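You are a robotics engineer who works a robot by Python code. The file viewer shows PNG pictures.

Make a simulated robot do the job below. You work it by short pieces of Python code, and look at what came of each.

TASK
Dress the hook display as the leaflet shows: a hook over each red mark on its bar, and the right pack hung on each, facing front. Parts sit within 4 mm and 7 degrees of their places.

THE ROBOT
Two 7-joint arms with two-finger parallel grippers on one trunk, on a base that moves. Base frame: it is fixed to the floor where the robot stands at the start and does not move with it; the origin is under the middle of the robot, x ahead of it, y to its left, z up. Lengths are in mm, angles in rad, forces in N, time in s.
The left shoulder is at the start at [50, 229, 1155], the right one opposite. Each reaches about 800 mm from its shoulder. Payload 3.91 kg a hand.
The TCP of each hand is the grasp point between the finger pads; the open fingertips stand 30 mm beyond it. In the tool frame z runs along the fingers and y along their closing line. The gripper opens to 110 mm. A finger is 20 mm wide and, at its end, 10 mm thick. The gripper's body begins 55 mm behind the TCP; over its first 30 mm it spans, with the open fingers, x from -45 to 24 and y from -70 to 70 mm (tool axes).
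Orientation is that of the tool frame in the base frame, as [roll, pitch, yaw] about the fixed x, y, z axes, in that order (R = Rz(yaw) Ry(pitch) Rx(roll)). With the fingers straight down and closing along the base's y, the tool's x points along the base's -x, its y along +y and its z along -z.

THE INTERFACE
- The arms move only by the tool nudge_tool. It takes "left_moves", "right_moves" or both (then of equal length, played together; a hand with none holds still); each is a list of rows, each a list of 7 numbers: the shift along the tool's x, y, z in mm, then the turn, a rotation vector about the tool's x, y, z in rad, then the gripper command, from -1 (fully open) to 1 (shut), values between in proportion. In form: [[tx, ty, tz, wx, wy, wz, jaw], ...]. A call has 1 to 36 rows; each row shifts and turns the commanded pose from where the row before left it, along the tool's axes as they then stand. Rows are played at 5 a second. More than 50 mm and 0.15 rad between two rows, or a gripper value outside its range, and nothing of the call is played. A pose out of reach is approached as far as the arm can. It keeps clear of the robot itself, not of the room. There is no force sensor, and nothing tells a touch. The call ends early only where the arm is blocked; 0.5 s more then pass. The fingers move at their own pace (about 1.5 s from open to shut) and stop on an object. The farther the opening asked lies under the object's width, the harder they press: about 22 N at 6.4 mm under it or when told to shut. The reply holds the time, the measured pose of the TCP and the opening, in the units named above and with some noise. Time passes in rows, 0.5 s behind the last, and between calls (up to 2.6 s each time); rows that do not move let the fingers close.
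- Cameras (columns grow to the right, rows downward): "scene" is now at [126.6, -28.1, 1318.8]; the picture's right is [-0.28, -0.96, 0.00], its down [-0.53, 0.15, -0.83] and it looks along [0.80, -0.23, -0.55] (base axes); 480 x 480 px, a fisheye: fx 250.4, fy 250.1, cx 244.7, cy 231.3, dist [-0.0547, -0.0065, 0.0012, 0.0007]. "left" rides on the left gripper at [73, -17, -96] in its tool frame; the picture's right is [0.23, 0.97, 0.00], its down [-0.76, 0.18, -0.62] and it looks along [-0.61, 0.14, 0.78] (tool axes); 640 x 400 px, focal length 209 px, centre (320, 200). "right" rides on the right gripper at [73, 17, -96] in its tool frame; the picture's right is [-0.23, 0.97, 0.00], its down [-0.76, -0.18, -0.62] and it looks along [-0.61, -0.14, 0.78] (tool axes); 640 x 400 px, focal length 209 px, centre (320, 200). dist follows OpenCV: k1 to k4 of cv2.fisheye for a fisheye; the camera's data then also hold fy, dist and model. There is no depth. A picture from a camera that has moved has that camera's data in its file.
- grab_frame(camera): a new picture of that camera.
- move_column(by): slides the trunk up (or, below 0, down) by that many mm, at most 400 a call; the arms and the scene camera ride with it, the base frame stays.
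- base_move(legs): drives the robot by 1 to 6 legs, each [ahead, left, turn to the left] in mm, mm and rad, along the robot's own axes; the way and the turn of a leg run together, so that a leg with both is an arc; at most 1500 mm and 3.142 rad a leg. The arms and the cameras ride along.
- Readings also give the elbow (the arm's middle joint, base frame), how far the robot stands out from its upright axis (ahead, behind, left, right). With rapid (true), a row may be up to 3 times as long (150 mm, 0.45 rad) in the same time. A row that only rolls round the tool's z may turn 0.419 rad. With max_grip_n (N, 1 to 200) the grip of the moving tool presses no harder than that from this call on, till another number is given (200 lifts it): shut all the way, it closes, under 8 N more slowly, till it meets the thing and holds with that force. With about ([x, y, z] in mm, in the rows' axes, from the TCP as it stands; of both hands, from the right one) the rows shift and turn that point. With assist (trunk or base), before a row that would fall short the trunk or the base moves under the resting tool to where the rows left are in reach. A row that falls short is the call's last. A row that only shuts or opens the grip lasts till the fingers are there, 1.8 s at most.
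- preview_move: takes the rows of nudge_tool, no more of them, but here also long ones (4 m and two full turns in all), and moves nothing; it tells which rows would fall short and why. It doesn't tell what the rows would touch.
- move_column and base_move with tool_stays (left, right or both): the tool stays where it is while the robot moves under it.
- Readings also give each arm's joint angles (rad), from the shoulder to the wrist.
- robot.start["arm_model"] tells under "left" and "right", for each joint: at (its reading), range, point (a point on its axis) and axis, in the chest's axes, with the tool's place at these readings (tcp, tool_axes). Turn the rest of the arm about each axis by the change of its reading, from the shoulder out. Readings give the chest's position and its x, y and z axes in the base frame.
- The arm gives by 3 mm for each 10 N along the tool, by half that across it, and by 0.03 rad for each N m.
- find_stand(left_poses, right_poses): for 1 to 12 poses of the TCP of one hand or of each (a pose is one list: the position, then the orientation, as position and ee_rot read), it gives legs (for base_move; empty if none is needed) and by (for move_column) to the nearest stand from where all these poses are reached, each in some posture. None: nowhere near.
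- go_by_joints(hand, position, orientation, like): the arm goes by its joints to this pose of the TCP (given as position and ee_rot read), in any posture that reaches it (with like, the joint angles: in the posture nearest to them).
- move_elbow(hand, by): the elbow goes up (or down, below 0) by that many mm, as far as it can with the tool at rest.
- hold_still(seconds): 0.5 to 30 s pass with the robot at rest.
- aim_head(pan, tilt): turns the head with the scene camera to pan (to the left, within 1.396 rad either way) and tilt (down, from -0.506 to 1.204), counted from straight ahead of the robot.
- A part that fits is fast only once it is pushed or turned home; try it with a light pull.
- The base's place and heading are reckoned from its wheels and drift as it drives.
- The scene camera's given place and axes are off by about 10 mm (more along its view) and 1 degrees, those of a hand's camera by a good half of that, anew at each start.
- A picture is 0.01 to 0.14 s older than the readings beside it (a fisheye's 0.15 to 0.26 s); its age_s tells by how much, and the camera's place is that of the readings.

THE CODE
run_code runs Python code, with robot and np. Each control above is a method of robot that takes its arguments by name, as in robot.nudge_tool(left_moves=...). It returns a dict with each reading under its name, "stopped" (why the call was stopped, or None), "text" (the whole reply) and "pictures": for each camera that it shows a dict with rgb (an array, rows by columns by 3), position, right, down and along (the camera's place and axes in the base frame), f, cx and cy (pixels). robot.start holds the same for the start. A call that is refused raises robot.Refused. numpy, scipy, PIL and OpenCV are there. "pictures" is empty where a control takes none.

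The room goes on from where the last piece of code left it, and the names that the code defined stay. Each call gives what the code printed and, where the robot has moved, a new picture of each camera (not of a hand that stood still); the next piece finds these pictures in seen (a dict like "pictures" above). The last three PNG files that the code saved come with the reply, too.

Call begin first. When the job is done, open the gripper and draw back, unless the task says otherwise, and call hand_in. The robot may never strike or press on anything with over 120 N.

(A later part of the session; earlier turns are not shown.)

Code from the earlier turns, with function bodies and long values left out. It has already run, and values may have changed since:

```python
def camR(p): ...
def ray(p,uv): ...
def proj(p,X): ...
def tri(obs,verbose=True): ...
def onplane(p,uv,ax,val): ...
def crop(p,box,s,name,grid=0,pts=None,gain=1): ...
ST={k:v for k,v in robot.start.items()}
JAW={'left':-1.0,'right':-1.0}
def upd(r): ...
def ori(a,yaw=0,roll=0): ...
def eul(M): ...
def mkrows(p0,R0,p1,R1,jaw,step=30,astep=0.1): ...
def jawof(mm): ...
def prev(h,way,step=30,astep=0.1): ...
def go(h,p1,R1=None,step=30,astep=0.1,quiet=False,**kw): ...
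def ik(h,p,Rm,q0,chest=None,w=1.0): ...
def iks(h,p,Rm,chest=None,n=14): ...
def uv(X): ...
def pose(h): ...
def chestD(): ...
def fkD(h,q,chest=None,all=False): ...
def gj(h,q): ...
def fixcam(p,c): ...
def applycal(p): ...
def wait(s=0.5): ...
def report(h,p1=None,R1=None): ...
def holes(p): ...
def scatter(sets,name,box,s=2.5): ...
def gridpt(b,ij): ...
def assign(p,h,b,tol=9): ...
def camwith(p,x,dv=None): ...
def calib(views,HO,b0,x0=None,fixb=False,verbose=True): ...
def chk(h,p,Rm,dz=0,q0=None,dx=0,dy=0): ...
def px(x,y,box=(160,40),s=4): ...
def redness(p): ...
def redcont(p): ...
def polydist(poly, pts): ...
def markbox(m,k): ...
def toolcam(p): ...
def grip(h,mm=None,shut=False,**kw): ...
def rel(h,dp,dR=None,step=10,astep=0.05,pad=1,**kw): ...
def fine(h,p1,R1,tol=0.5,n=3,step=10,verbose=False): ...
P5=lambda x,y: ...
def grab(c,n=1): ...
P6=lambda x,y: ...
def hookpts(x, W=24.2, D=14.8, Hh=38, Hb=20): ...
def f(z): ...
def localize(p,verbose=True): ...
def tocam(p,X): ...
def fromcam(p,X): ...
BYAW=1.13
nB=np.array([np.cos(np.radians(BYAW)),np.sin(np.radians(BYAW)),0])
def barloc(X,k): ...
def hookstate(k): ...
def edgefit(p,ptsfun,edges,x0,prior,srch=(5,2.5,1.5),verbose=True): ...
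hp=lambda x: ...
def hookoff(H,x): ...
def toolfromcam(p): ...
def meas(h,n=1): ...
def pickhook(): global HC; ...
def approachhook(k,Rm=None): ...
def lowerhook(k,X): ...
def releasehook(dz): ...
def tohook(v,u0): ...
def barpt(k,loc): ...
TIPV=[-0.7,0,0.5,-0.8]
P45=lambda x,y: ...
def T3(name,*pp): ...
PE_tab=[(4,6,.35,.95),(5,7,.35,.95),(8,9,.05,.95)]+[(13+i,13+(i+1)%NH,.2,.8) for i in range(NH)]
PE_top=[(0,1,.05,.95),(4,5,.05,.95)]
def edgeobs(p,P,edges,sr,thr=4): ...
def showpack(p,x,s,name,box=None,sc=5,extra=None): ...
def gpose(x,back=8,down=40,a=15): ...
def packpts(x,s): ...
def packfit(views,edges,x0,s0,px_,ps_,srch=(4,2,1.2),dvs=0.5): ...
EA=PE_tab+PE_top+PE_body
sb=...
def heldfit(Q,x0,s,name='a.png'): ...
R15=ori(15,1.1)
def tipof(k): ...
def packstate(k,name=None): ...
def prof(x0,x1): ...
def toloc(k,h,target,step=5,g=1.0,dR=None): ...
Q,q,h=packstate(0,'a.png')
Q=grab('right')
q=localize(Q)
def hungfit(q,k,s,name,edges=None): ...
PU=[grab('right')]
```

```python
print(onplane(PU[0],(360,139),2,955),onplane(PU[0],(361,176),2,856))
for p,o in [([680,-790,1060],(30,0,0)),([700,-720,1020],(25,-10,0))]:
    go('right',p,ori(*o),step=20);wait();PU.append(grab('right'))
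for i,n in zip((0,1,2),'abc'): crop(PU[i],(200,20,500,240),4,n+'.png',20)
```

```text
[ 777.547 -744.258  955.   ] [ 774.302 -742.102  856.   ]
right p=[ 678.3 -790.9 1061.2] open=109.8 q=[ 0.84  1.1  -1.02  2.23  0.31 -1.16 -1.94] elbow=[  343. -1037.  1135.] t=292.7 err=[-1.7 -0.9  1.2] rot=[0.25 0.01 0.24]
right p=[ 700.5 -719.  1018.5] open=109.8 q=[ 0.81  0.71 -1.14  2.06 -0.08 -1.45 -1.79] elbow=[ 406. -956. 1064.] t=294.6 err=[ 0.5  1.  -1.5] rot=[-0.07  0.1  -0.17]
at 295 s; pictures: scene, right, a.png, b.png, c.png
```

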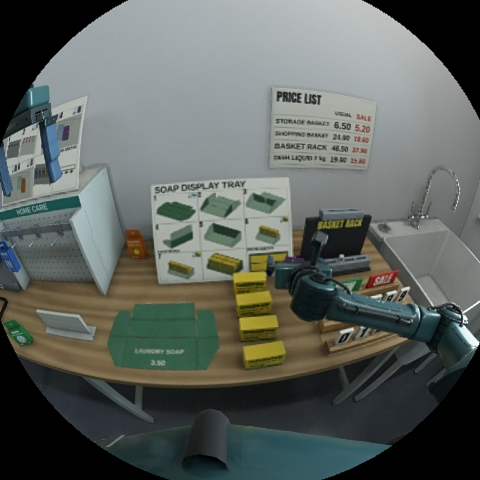

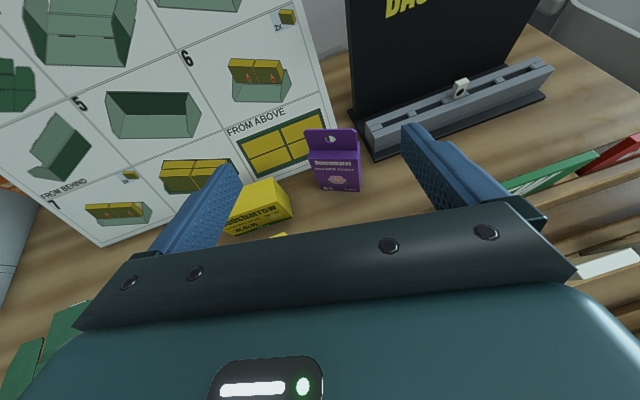

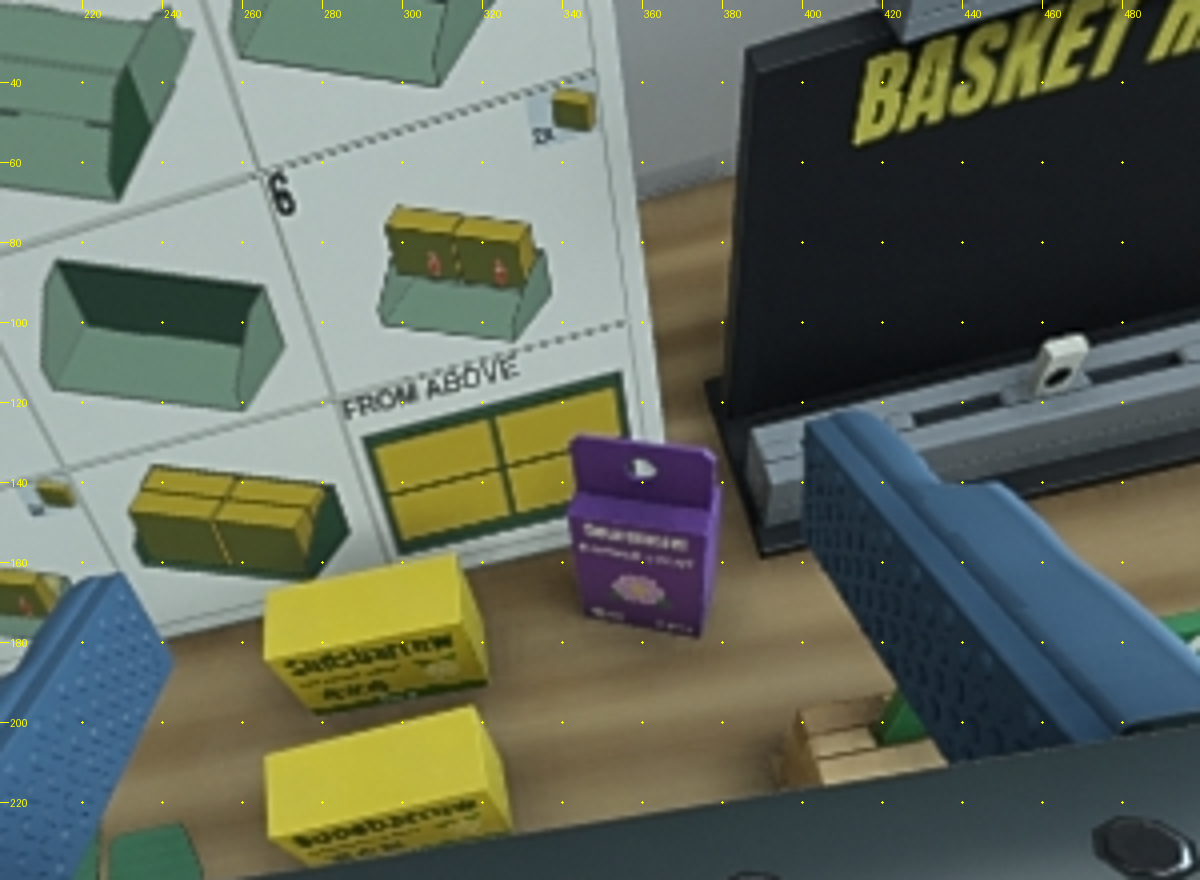

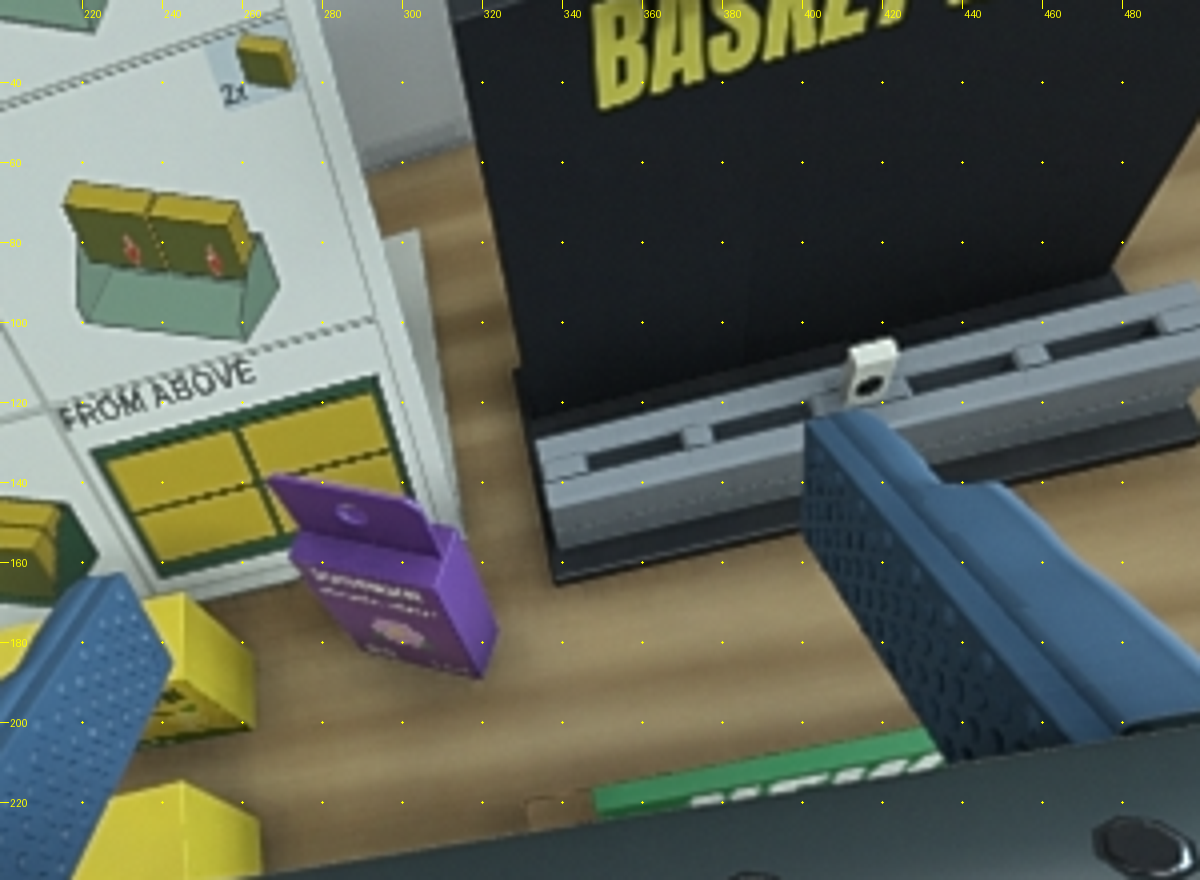

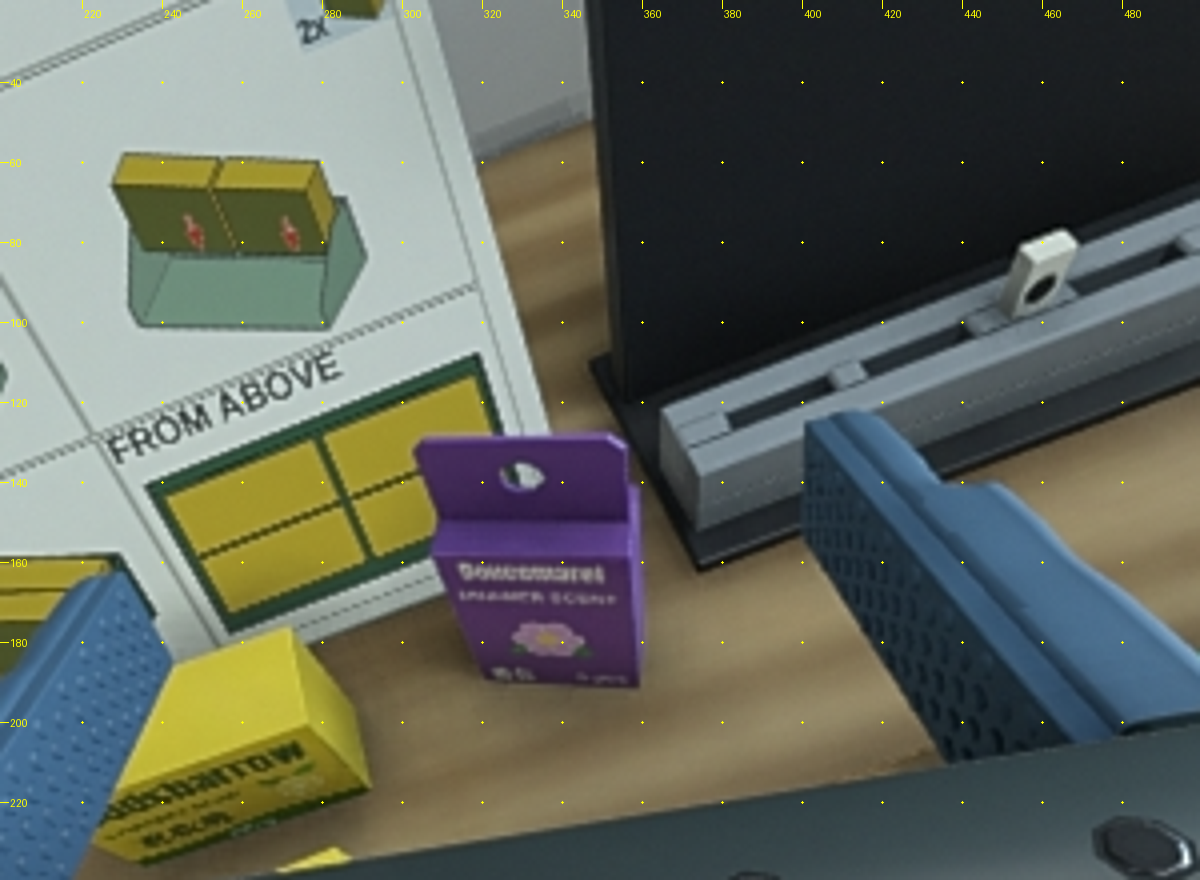

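```python
P4=lambda x,y:px(x,y,(200,20),4)
def T3(name,*pp):
    o=[(v,P4(*q)) for v,q in zip(PU,pp) if q is not None];print(name,end=' ');return tri(o)
hh=T3('hole',(641,468),(351,513),(521,477))
a=T3('top FL',(568,514),(288,551),(433,555));b=T3('top FR',(712,530),(438,589),(633,557))
c=T3('bot FL',(585,617),(365,658),(484,682));d=T3('bot FR',(701,636),(483,679),(640,688))
yw=np.arctan2(b[0]-a[0],a[1]-b[1]);print('yaw',np.degrees(yw),np.linalg.norm(a-b))
T3('y4 top BR',(456,555),(184,593),(290,628));T3('y4 bot FR',(490,684),(255,728),(371,787))
T3('y3 top BR',(472,705),(183,780),(335,848))
T3('sign base',(762,556),(556,583),(701,571))
T3('leaflet BR',None,(466,527),None) if False else None
print('y top L',onplane(PU[0],P4(266,592),2,916),onplane(PU[0],P4(265,657),2,916),onplane(PU[0],P4(468,622),2,916))
xp,sp,dvp=packfit(PU,EA,np.r_[hh,0,0,yw],np.array([np.linalg.norm(a-b),24,a[2]-c[2],18.3,14.1,5.2,np.linalg.norm(a-b)-1.5]),np.array([5,5,5,.005,.005,.1]),np.array([3,4,5,1,1,.2,3]))
showpack(PU[2],np.r_[xp[:3]+dvp[2],xp[3:]],sp,'a.png',sc=7)
```

```text
hole tri [ 790.371 -744.874  945.538] res [-0.705  0.096  0.578  1.092 -0.106 -0.986]
top FL tri [ 794.34  -714.869  924.133] res [-0.701 -0.28   1.054  2.143 -0.574 -1.551]
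top FR tri [ 767.317 -766.847  927.533] res [-0.891  0.827  0.402  0.907  0.121 -1.372]
bot FL tri [ 791.241 -714.395  845.346] res [-0.295  0.524 -0.217 -0.182  0.369 -0.299]
bot FR tri [ 768.021 -766.022  847.167] res [-0.225  0.214  0.246  0.849 -0.164 -0.868]
yaw -27.46952583338522 58.68152659991687
y4 top BR tri [ 800.21  -663.681  905.644] res [-0.604 -0.247  0.491  1.262 -0.089 -0.887]
y4 bot FR tri [ 765.59  -663.493  846.381] res [-0.447 -0.221  0.203  0.776  0.091 -0.5  ]
y3 top BR tri [ 724.57  -663.789  905.71 ] res [-0.388  0.212  0.203  1.386 -0.078 -1.224]
sign base tri [ 804.594 -802.94   848.542] res [-0.187 -0.066  0.444  1.061 -0.361 -0.837]
y top L [ 793.6   -580.191  916.   ] [ 760.334 -580.073  916.   ] [ 757.186 -668.333  916.   ]
fit n 216 med 0.28 pos [ 792.6 -746.5  941.4] rot [ -0.1  -0.2 -26. ] shape [57.1 30.4 76.  18.8 13.5  5.2 56.5] dv [ 0.  -0.2  0.1  0.3 -0.1  0.1 -0.3  0.3 -0.2]
at 295 s; pictures: a.png
```

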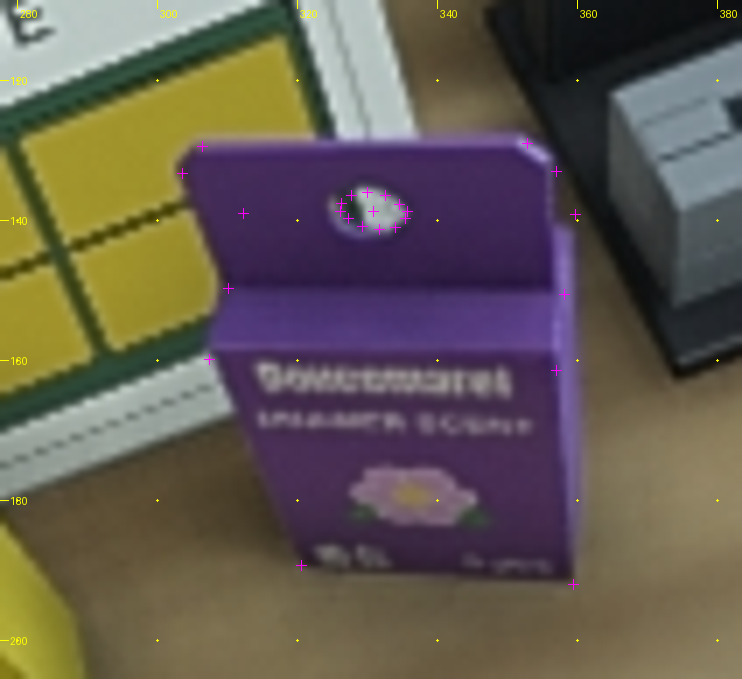

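```python
print('leaflet BR',onplane(PU[1],P4(466,527),2,848),'bottom edge',onplane(PU[2],P4(310,642),2,848),onplane(PU[0],P4(165,637),2,848))
xw=np.r_[791,-745.5,944,0,0,np.radians(-27)]
G,RG,n=gpose(xw,8,30,35);chk('right',G,RG)
JAW['right']=jawof(76)
go('right',G-n*85+[0,0,65],ori(22,-27),step=15);wait();PU.append(grab('right'))
go('right',G-n*60+[0,0,48],RG,step=15);wait();PU.append(grab('right'))
xp,sp,dvp=packfit(PU,EA,xw,np.array([57,24,79,18.3,14.1,5.2,55.5]),np.array([5,5,5,.005,.005,.1]),np.array([3,3,5,1,1,.2,3]),dvs=1.0)
showpack(PU[3],np.r_[xp[:3]+dvp[3],xp[3:]],sp,'a.png',sc=6);showpack(PU[4],np.r_[xp[:3]+dvp[4],xp[3:]],sp,'b.png',sc=6)
```

```text
leaflet BR [ 844.27  -766.977  848.   ] bottom edge [ 832.947 -652.926  848.   ] [ 831.13  -488.996  848.   ]
[ 783.872 -741.868  914.   ] [ 0.93  0.49 -1.29  1.45  0.05 -1.36 -1.59] err 0.0 margin 0.65 elbow [ 451. -897. 1065.]
right p=[ 709.4 -703.9  980.9] open=75.5 q=[ 0.77  0.48 -1.2   1.83 -0.31 -1.68 -1.65] elbow=[ 424. -895. 1031.] t=296.2 err=[ 1.2 -0.6  1.9] rot=[-0.27  0.06  0.24]
right p=[ 730.4 -715.1  959.9] open=75.5 q=[ 0.79  0.48 -1.09  1.74 -0.05 -1.61 -1.73] elbow=[ 427. -893. 1037.] t=297.8 err=[-0.  -0.5 -2.1] rot=[ 0.05 -0.09  0.18]
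fit n 372 med 0.33 pos [ 788.9 -745.4  947.1] rot [ -0.1  -0.2 -25.3] shape [56.2 25.8 78.5 18.  13.7  5.4 54.1] dv [-0.5 -0.3 -0.4  0.5 -0.5 -0.1 -0.8  0.2 -1.   0.6 -0.4  1.4  0.2  1.   0.2]
at 298 s; pictures: scene, right, a.png, b.png
```

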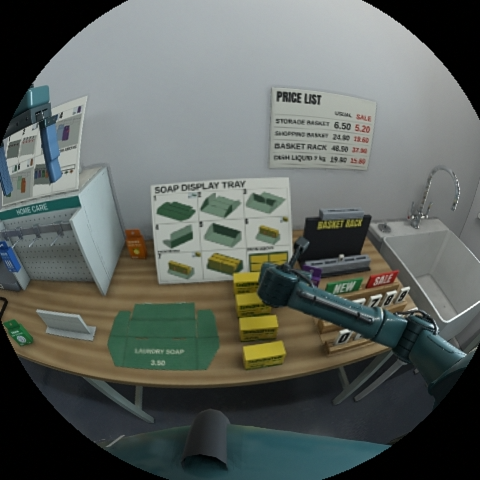

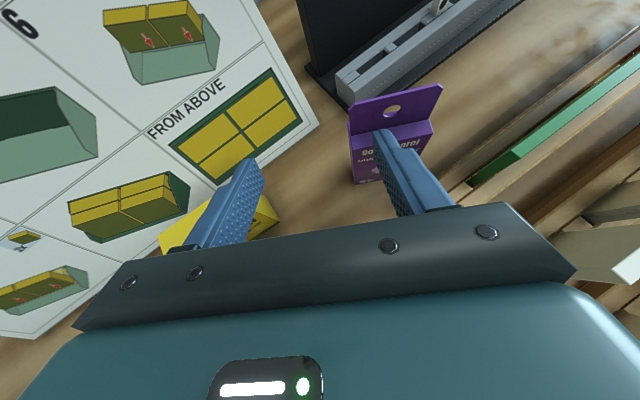

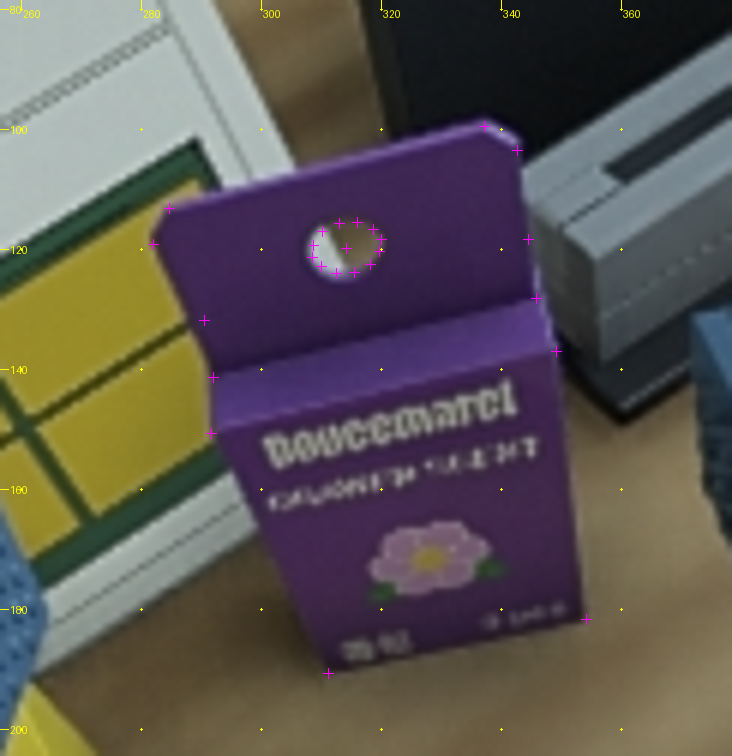

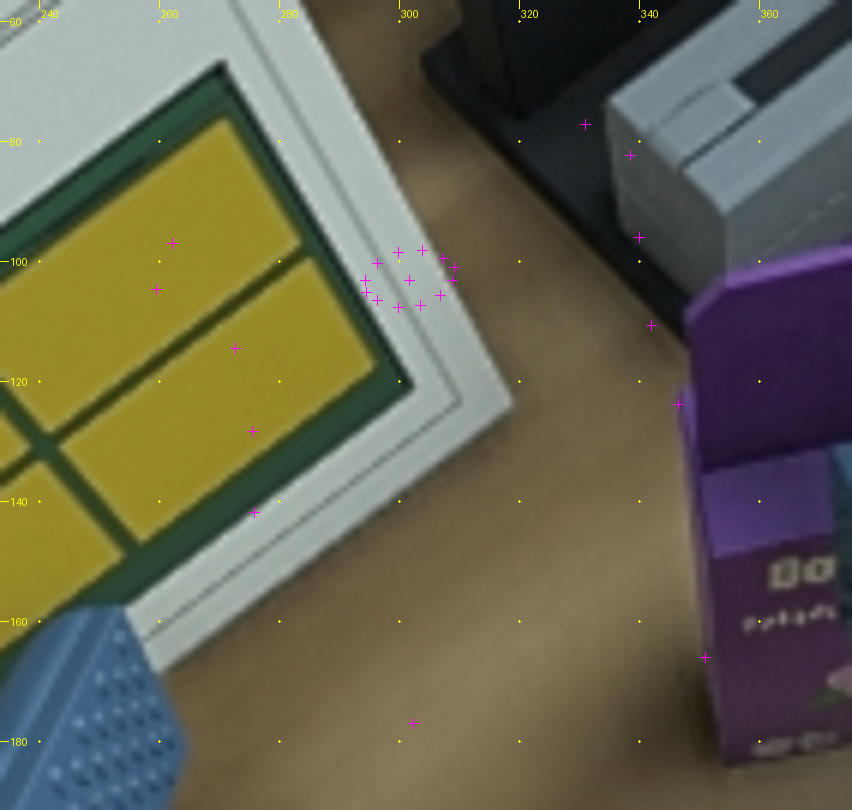

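```python
wait(1.0);Q=grab('right');report('right')
LM=np.array([[844.3,-767,848],[804.6,-803,848.5],[800.2,-663.7,905.6],[765.6,-663.5,846.4],[789,-745.4,947]])
crop(PU[3],(100,0,560,280),2.6,'a.png',20,pts=proj(PU[3],LM))
crop(Q,(100,0,560,280),2.6,'b.png',20,pts=proj(Q,LM))
S=grab('scene');crop(S,(220,220,380,340),7,'c.png',10,pts=proj(S,LM))
```

```text
right p=[ 730.4 -715.3  959.9] open=75.5 q=[ 0.79  0.48 -1.09  1.74 -0.06 -1.61 -1.72] elbow=[ 427. -893. 1037.] t=299.3
at 299 s; pictures: scene, a.png, b.png, c.png
```

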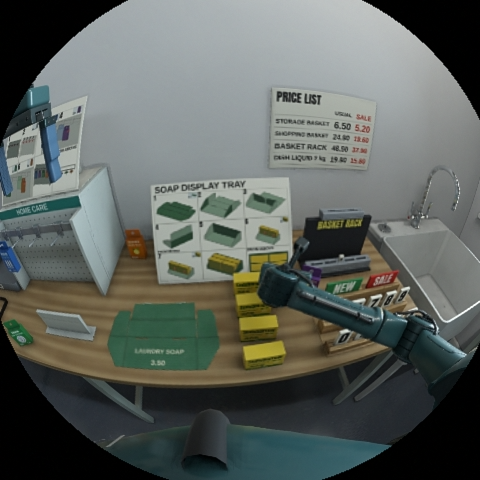

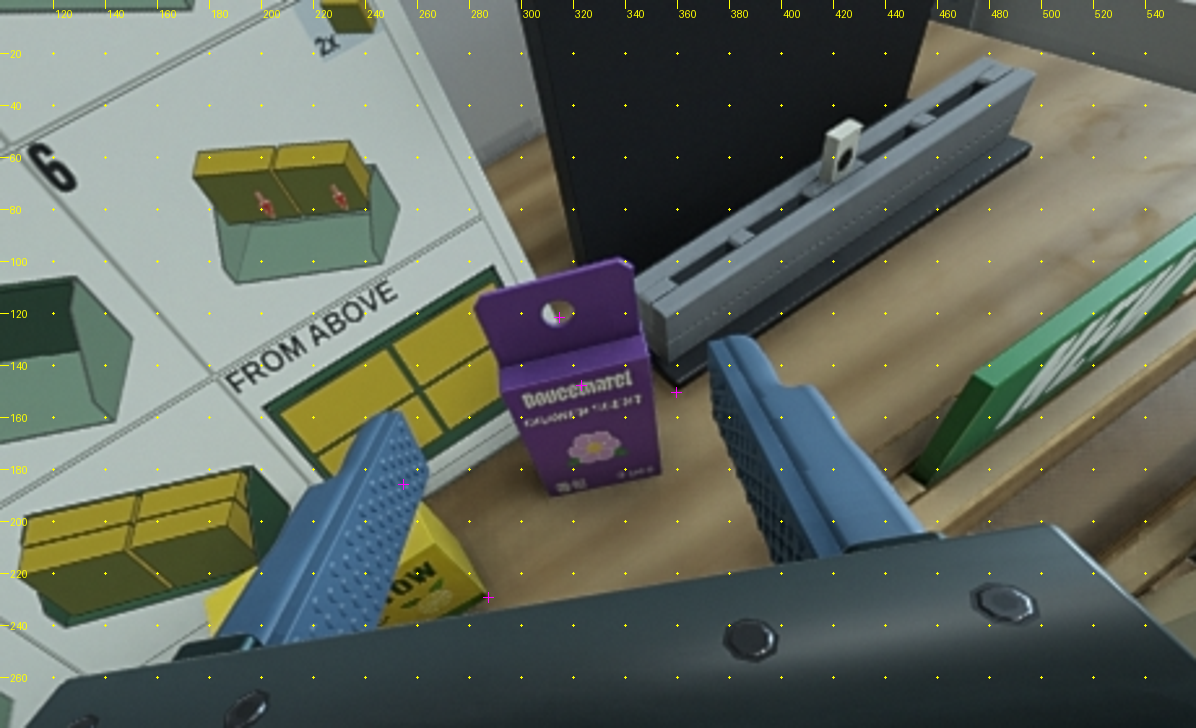

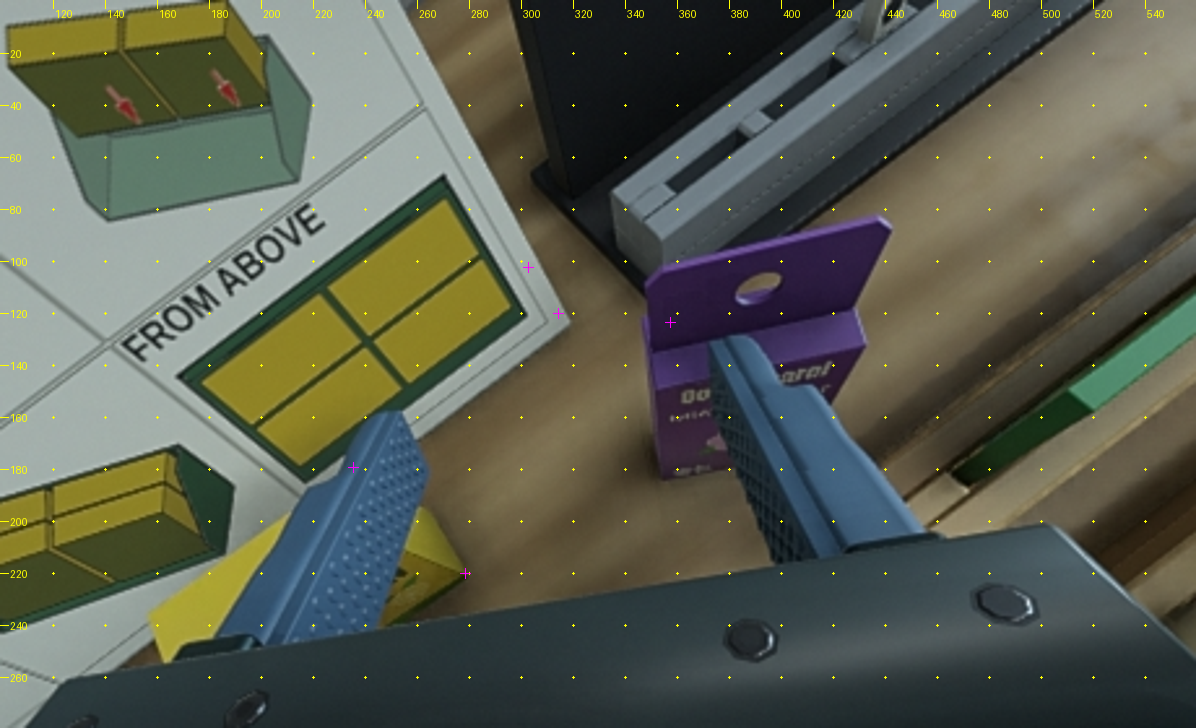

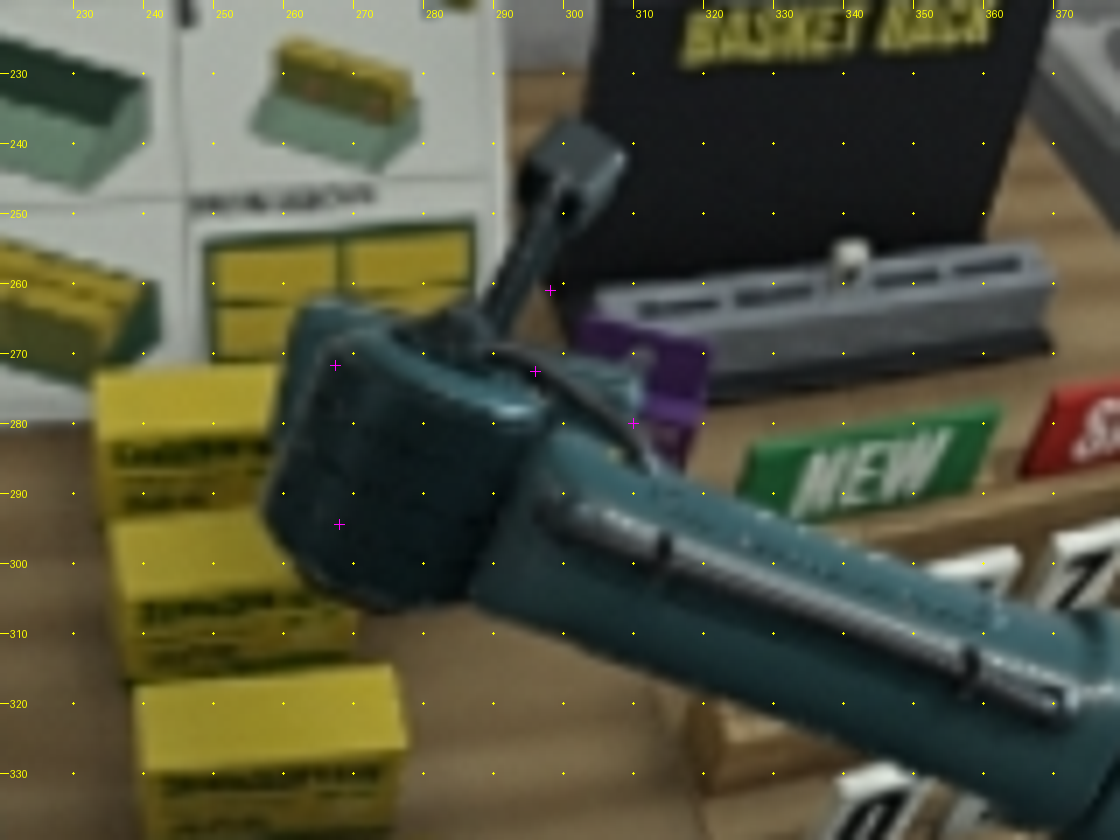

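```python
P26=lambda x,y:px(x,y,(100,0),2.6)
hn=onplane(Q,P26(758,288),2,947);print(hn)
a=onplane(Q,P26(652,388),2,929);b=onplane(Q,P26(866,343),2,929);yw=np.arctan2(b[0]-a[0],a[1]-b[1]);print(a,b,np.degrees(yw),np.linalg.norm(a-b))
xw=np.r_[hn,0,0,yw];G,RG,n=gpose(xw,8,32,35);print(G)
print('NEW sign',tri([(PU[3],P26(995,385)),(Q,P26(1092,412))]),tri([(PU[3],P26(972,372)),(Q,P26(1068,390))]))
PN=[Q]
go('right',[700,-725,1000],ori(25,-25),step=15,quiet=True)
go('right',G-n*80+[0,0,70],ori(25,np.degrees(yw)),step=15);wait();PN.append(grab('right'))
xp,sp2,dvp=packfit(PN,[PE_tab+PE_top,EA],xw,sp,np.array([5,5,2,.005,.005,.1]),np.array([1,1,1,.5,.5,.2,1]),dvs=1.0)
showpack(PN[1],np.r_[xp[:3]+dvp[1],xp[3:]],sp2,'a.png',sc=6)
```

```text
[ 743.921 -784.9    947.   ]
[ 747.192 -754.356  929.   ] [ 721.536 -804.7    929.   ] -27.004074809006163 56.50431440199762
[ 736.793 -781.268  915.   ]
tri [ 677.38  -804.423  960.058] res [-1.949  1.663  1.509 -0.983]
tri [ 682.928 -803.488  961.222] res [-1.295  1.081  0.996 -0.636]
NEW sign [ 677.38  -804.423  960.058] [ 682.928 -803.488  961.222]
right p=[ 667.6 -744.7  982.8] open=75.5 q=[ 0.7   0.64 -1.16  2.04 -0.25 -1.72 -1.65] elbow=[ 390. -942. 1037.] t=301.6 err=[ 2.1  0.3 -2.2] rot=[-0.05 -0.01 -0.37]
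fit n 186 med 0.24 pos [ 744.5 -785.4  946.1] rot [ -0.1  -0.1 -27.2] shape [55.8 26.2 78.5 17.8 13.   5.5 54.4] dv [-0.1  0.1 -0.3  0.2 -0.1  0.1]
at 302 s; pictures: scene, right, a.png
```

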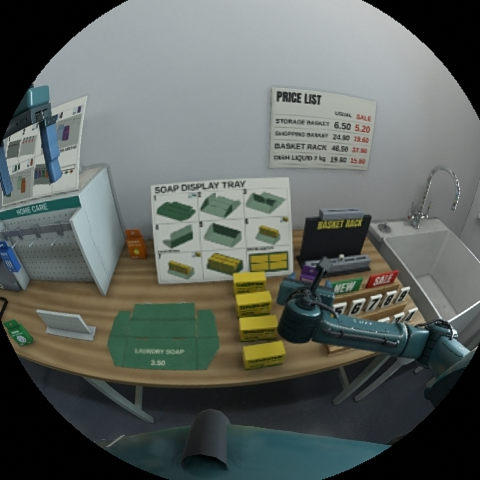

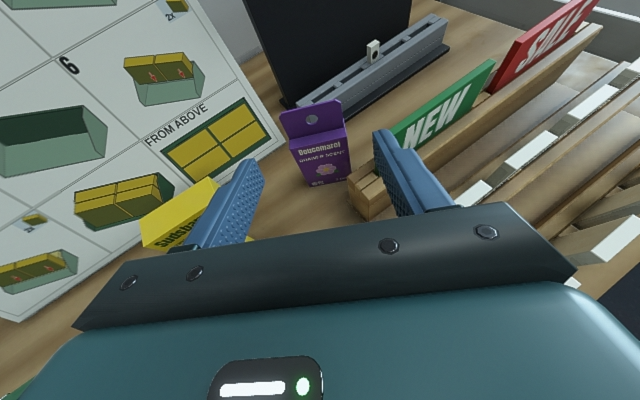

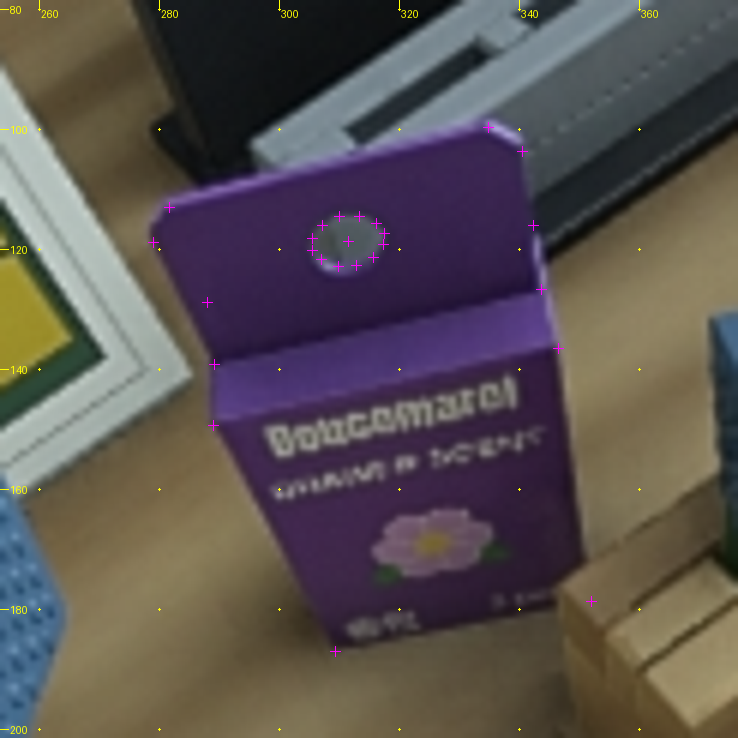

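```python
rel('right',[0,5,50],step=8);wait();PN.append(grab('right'))
go('right',[690,-800,1050],ori(45,-10),step=15);wait();PN.append(grab('right'))
for i,n_ in zip((1,2,3),'abc'): crop(PN[i],(240,40,540,240),4,n_+'.png',20)
```

```text
right p=[ 691.4 -802.6 1053.4] open=75.5 q=[ 0.83  0.91 -0.83  2.09  0.54 -1.5  -2.09] elbow=[  377. -1005.  1102.] t=306.0 err=[ 1.4 -2.6  3.4] rot=[-0.44 -0.25  0.25]
at 306 s; pictures: scene, right, a.png, b.png, c.png
```

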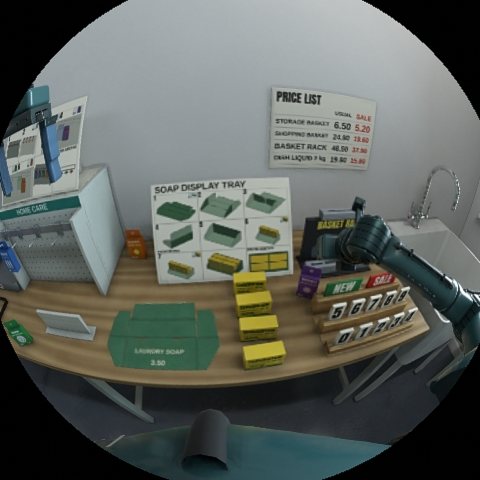

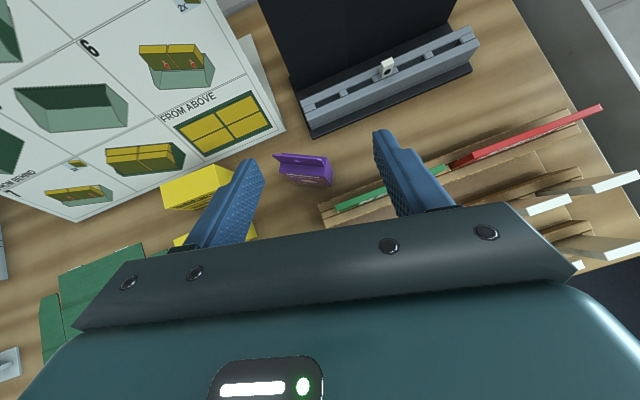

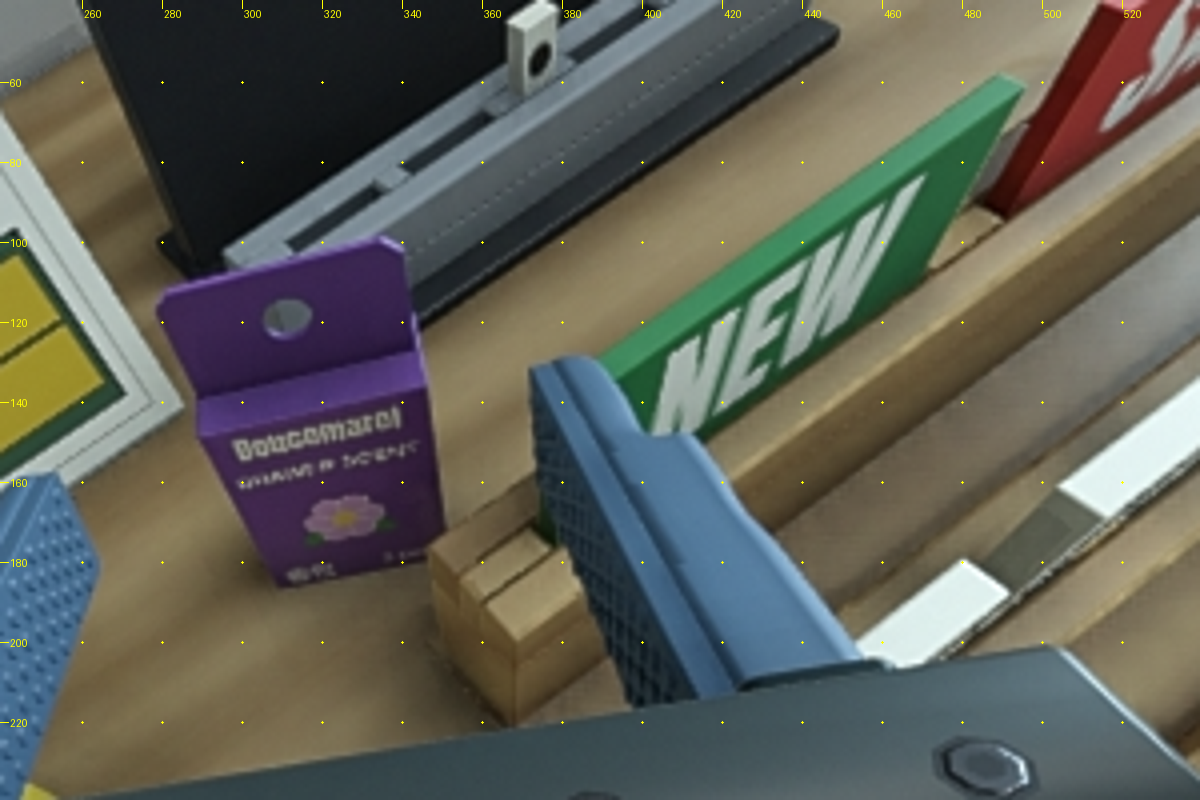

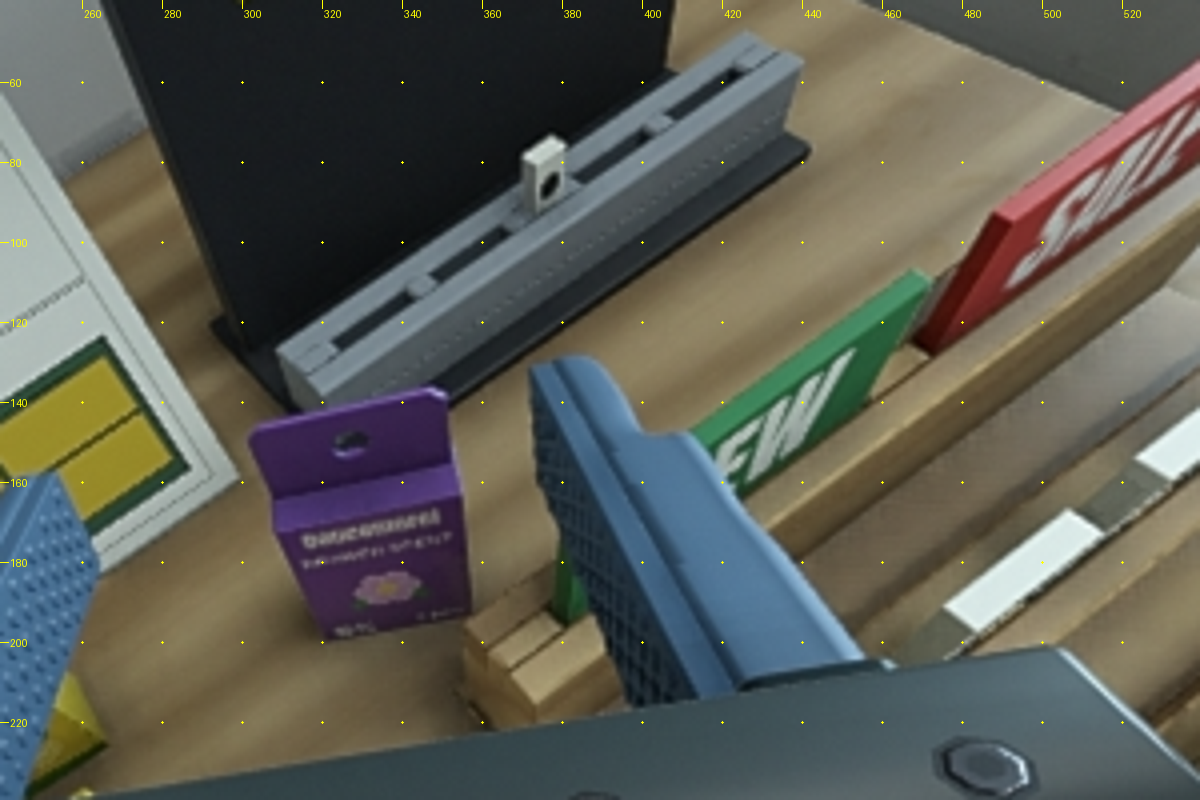

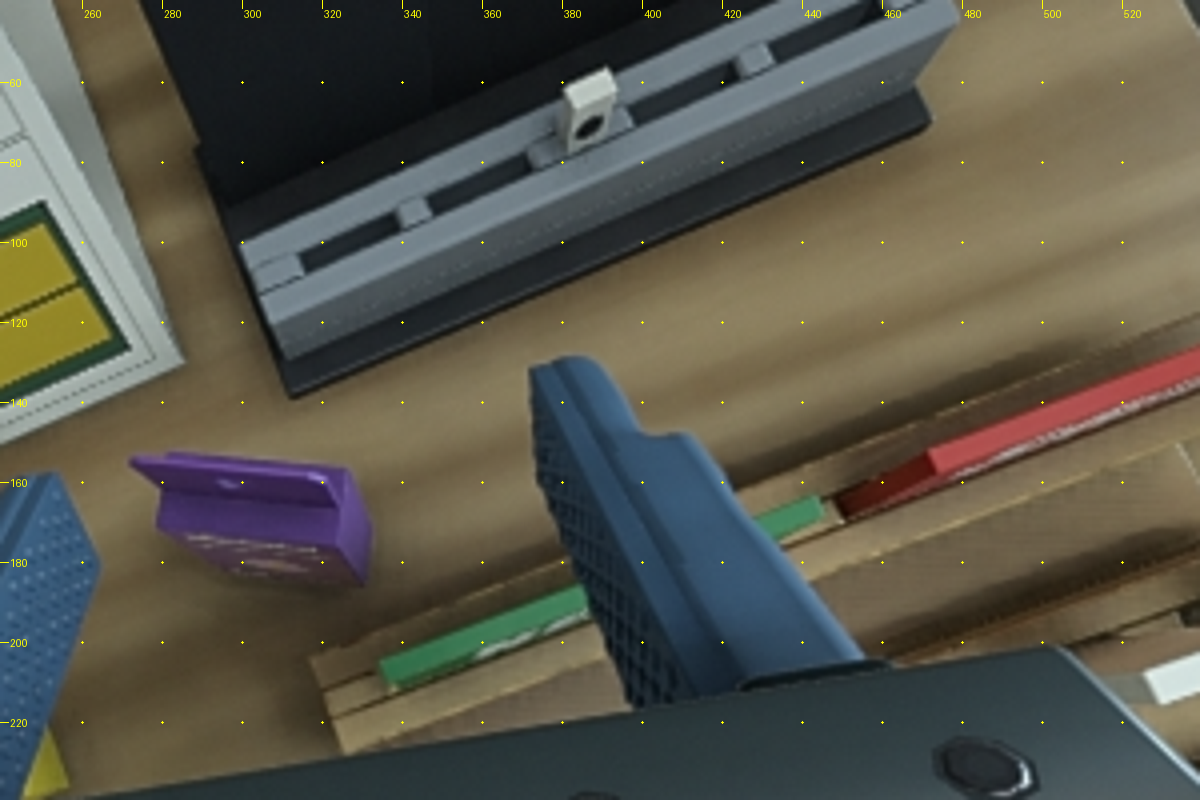

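```python
P4=lambda x,y:px(x,y,(240,40),4)
A,B,C=PN[1:4]
print('rack back corner');tri([(A,P4(429,548)),(B,P4(465,622)),(C,P4(311,657))])
print('rack front corner');tri([(A,P4(518,642)),(B,P4(536,707)),(C,P4(343,754))])
print('NEW top right');tri([(A,P4(1025,84)),(B,P4(931,279)),(C,P4(825,517))])
print('NEW top left back');tri([(PU[3],P26(972,372)),(PN[0],P26(1068,390)),(C,P4(379,660))])
print('NEW top left front');tri([(PU[3],P26(995,385)),(PN[0],P26(1092,412)),(C,P4(387,682))])
print('tile');tri([(A,P4(968,559)),(B,P4(1071,508))])
xp,sp2,dvp=packfit(PN,[PE_tab+PE_top,EA,EA,PE_top+[(8,9)]],xp,sp2,np.array([5,5,5,.005,.005,.1]),np.array([1,1,1,.5,.5,.2,1]),dvs=1.0)
```

```text
rack back corner
tri [ 695.207 -783.982  911.712] res [-0.343 -0.414  0.085  0.558  0.365  0.039]
rack front corner
tri [ 663.229 -783.922  912.827] res [-0.817  0.087  0.288 -0.292  0.745  0.457]
NEW top right
tri [ 679.574 -915.544  958.273] res [-0.118 -0.431  0.326  0.835 -0.094 -0.322]
NEW top left back
tri [ 683.158 -805.328  959.174] res [-0.791  1.59   0.768 -1.153 -0.398  0.124]
NEW top left front
tri [ 677.442 -805.492  958.868] res [-1.625  1.982  1.386 -1.277 -0.286 -0.012]
tile
tri [ 582.722 -534.718 1347.472] res [ 4.285  3.989 -3.538 -3.292]
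fit n 288 med 0.25 pos [ 744.  -784.7  946.9] rot [ -0.1  -0.2 -27.1] shape [55.4 26.7 78.2 17.7 12.6  5.6 54.2] dv [-0.  -0.1 -0.   0.  -0.4  0.1  0.6  0.2  0.1 -0.6  0.3 -0.2]
at 306 s; pictures: none, as the robot has not moved
```

```python
print('board foot',onplane(C,P4(228,205),2,853),onplane(C,P4(560,62),2,853))
o,d1=ray(C,P4(228,205));_,d2=ray(C,P4(152,0));nn=np.cross(d1,d2)
for q in [(100,0),(180,200)]:
    o2,dd=ray(B,P4(*q));print('board left edge',o2+dd*((o-o2)@nn)/(dd@nn))
R90=ori(90,-27)
chk('right',[744,-785,1040],R90);chk('right',[744,-785,924],R90)
prev('right',[([720,-785,1050],R90),([744,-785,1020],R90),([744,-785,924],R90)])
```

```text
board foot [ 888.17 -804.37  853.  ] [ 887.596 -944.135  853.   ]
board left edge [ 917.888 -808.93   990.199]
board left edge [ 908.814 -806.615  922.021]
[744, -785, 1040] [ 1.62  0.63 -1.65  1.22  1.62 -1.53 -2.08] err 0.0 margin 0.47 elbow [ 484. -935. 1240.]
[744, -785, 924] [ 1.29  0.59 -1.46  1.13  1.38 -1.44 -2.12] err 0.0 margin 0.57 elbow [ 481. -923. 1158.]
every row is in reach
at 306 s; pictures: scene
```

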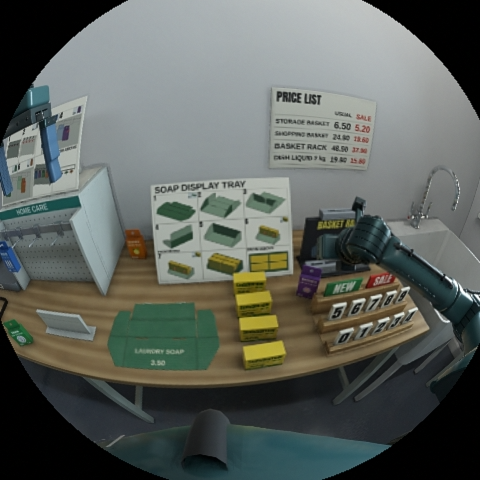

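```python
go('right',[720,-785,1050],R90,step=15)
fine('right',[744,-784.7,1008],R90,n=1,tol=1,step=10)
Q=grab('right');showpack(Q,xp,sp2,'a.png',box=(220,60,440,240),sc=5)
```

```text
right p=[ 719.9 -783.7 1048.8] open=75.5 q=[ 1.25  0.62 -1.    1.35  1.22 -1.88 -2.06] elbow=[ 474. -932. 1153.] t=309.2 err=[-0.1  1.3 -1.2] rot=[ 0.29  0.24 -0.  ]
right at [ 744.8 -783.6 1009.1] err [0.8 1.1 1.1] rot [ 0.16 -0.15  0.04] q [ 1.21  0.56 -1.03  1.21  1.16 -1.76 -2.14] t 311.5
at 312 s; pictures: scene, right, a.png
```

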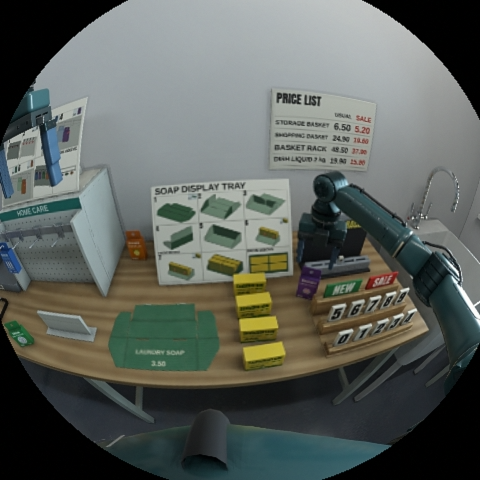

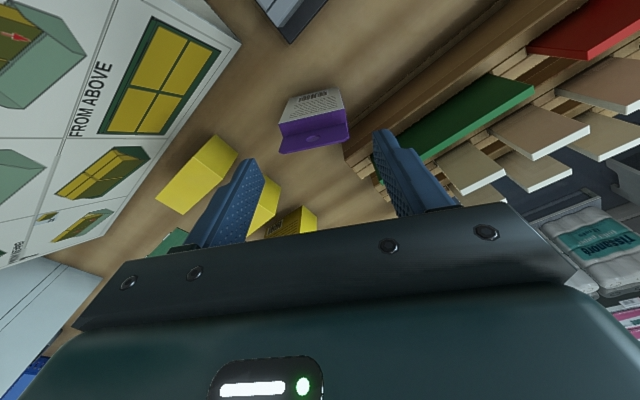

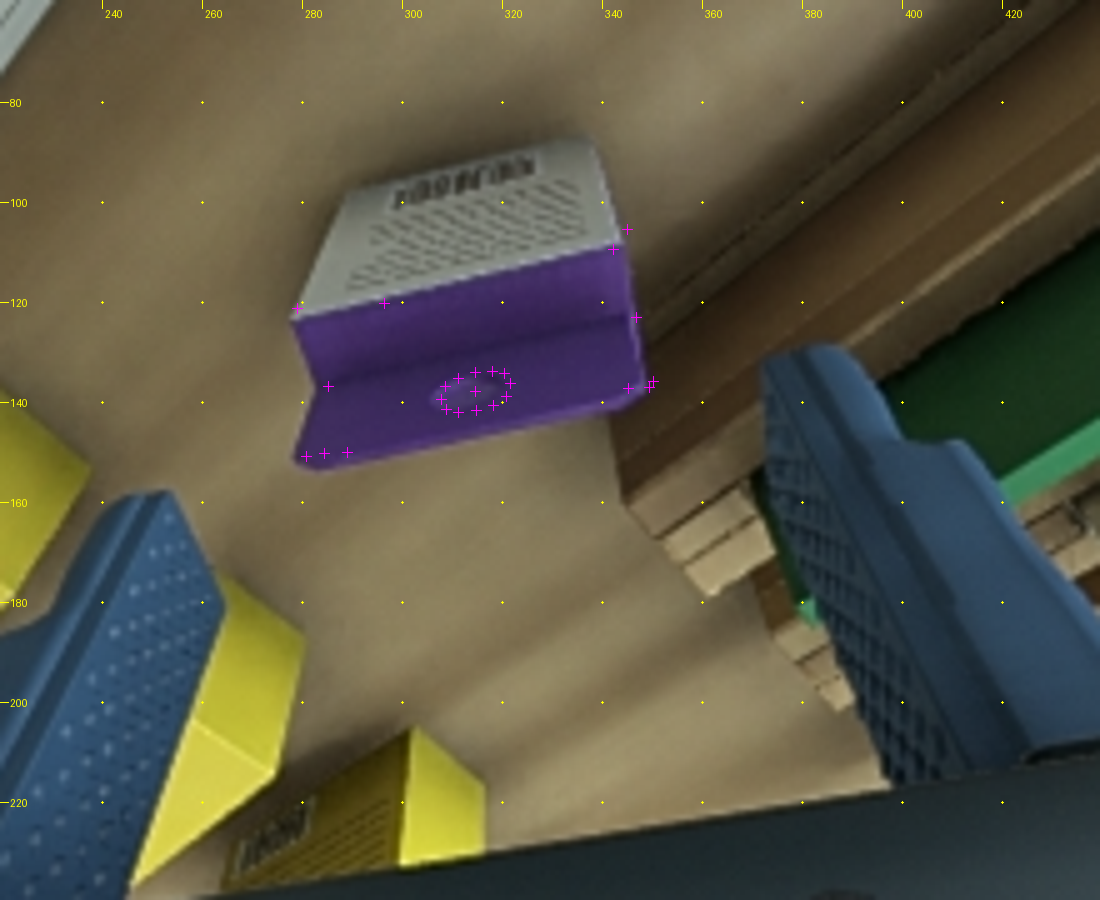

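```python
p,_=meas('right');rel('right',np.array([744,-783.5,965])-p,step=7,pad=1)
Q=grab('right');showpack(Q,xp,sp2,'a.png',box=(220,60,440,240),sc=4)
def purple_px(Q):
    a=Q['rgb'].astype(float);m=(a[...,2]>a[...,1]*1.6)&(a[...,0]>a[...,1]*1.25)&(a[...,2]>45)
    yy,xx=np.nonzero(m);return xx.mean(),yy.mean()
c=purple_px(Q);e=proj(Q,xp[:3]+[0,0,-10]);print(c,e)
if np.hypot(*(np.array(c)-e))<10:
    p,_=meas('right');rel('right',np.array([744,-783.5,924])-p,step=6,pad=2);report('right')
    Q=grab('right');showpack(Q,xp,sp2,'b.png',box=(200,60,440,260),sc=4)
```

```text
(np.float64(310.8817360908826), np.float64(158.8700844742208)) [310.199 159.795]
right p=[ 742.6 -782.6  924.2] open=75.5 q=[ 1.09  0.53 -1.06  1.13  1.1  -1.6  -2.18] elbow=[ 469. -911. 1114.] t=315.1
at 315 s; pictures: scene, right, a.png, b.png
```

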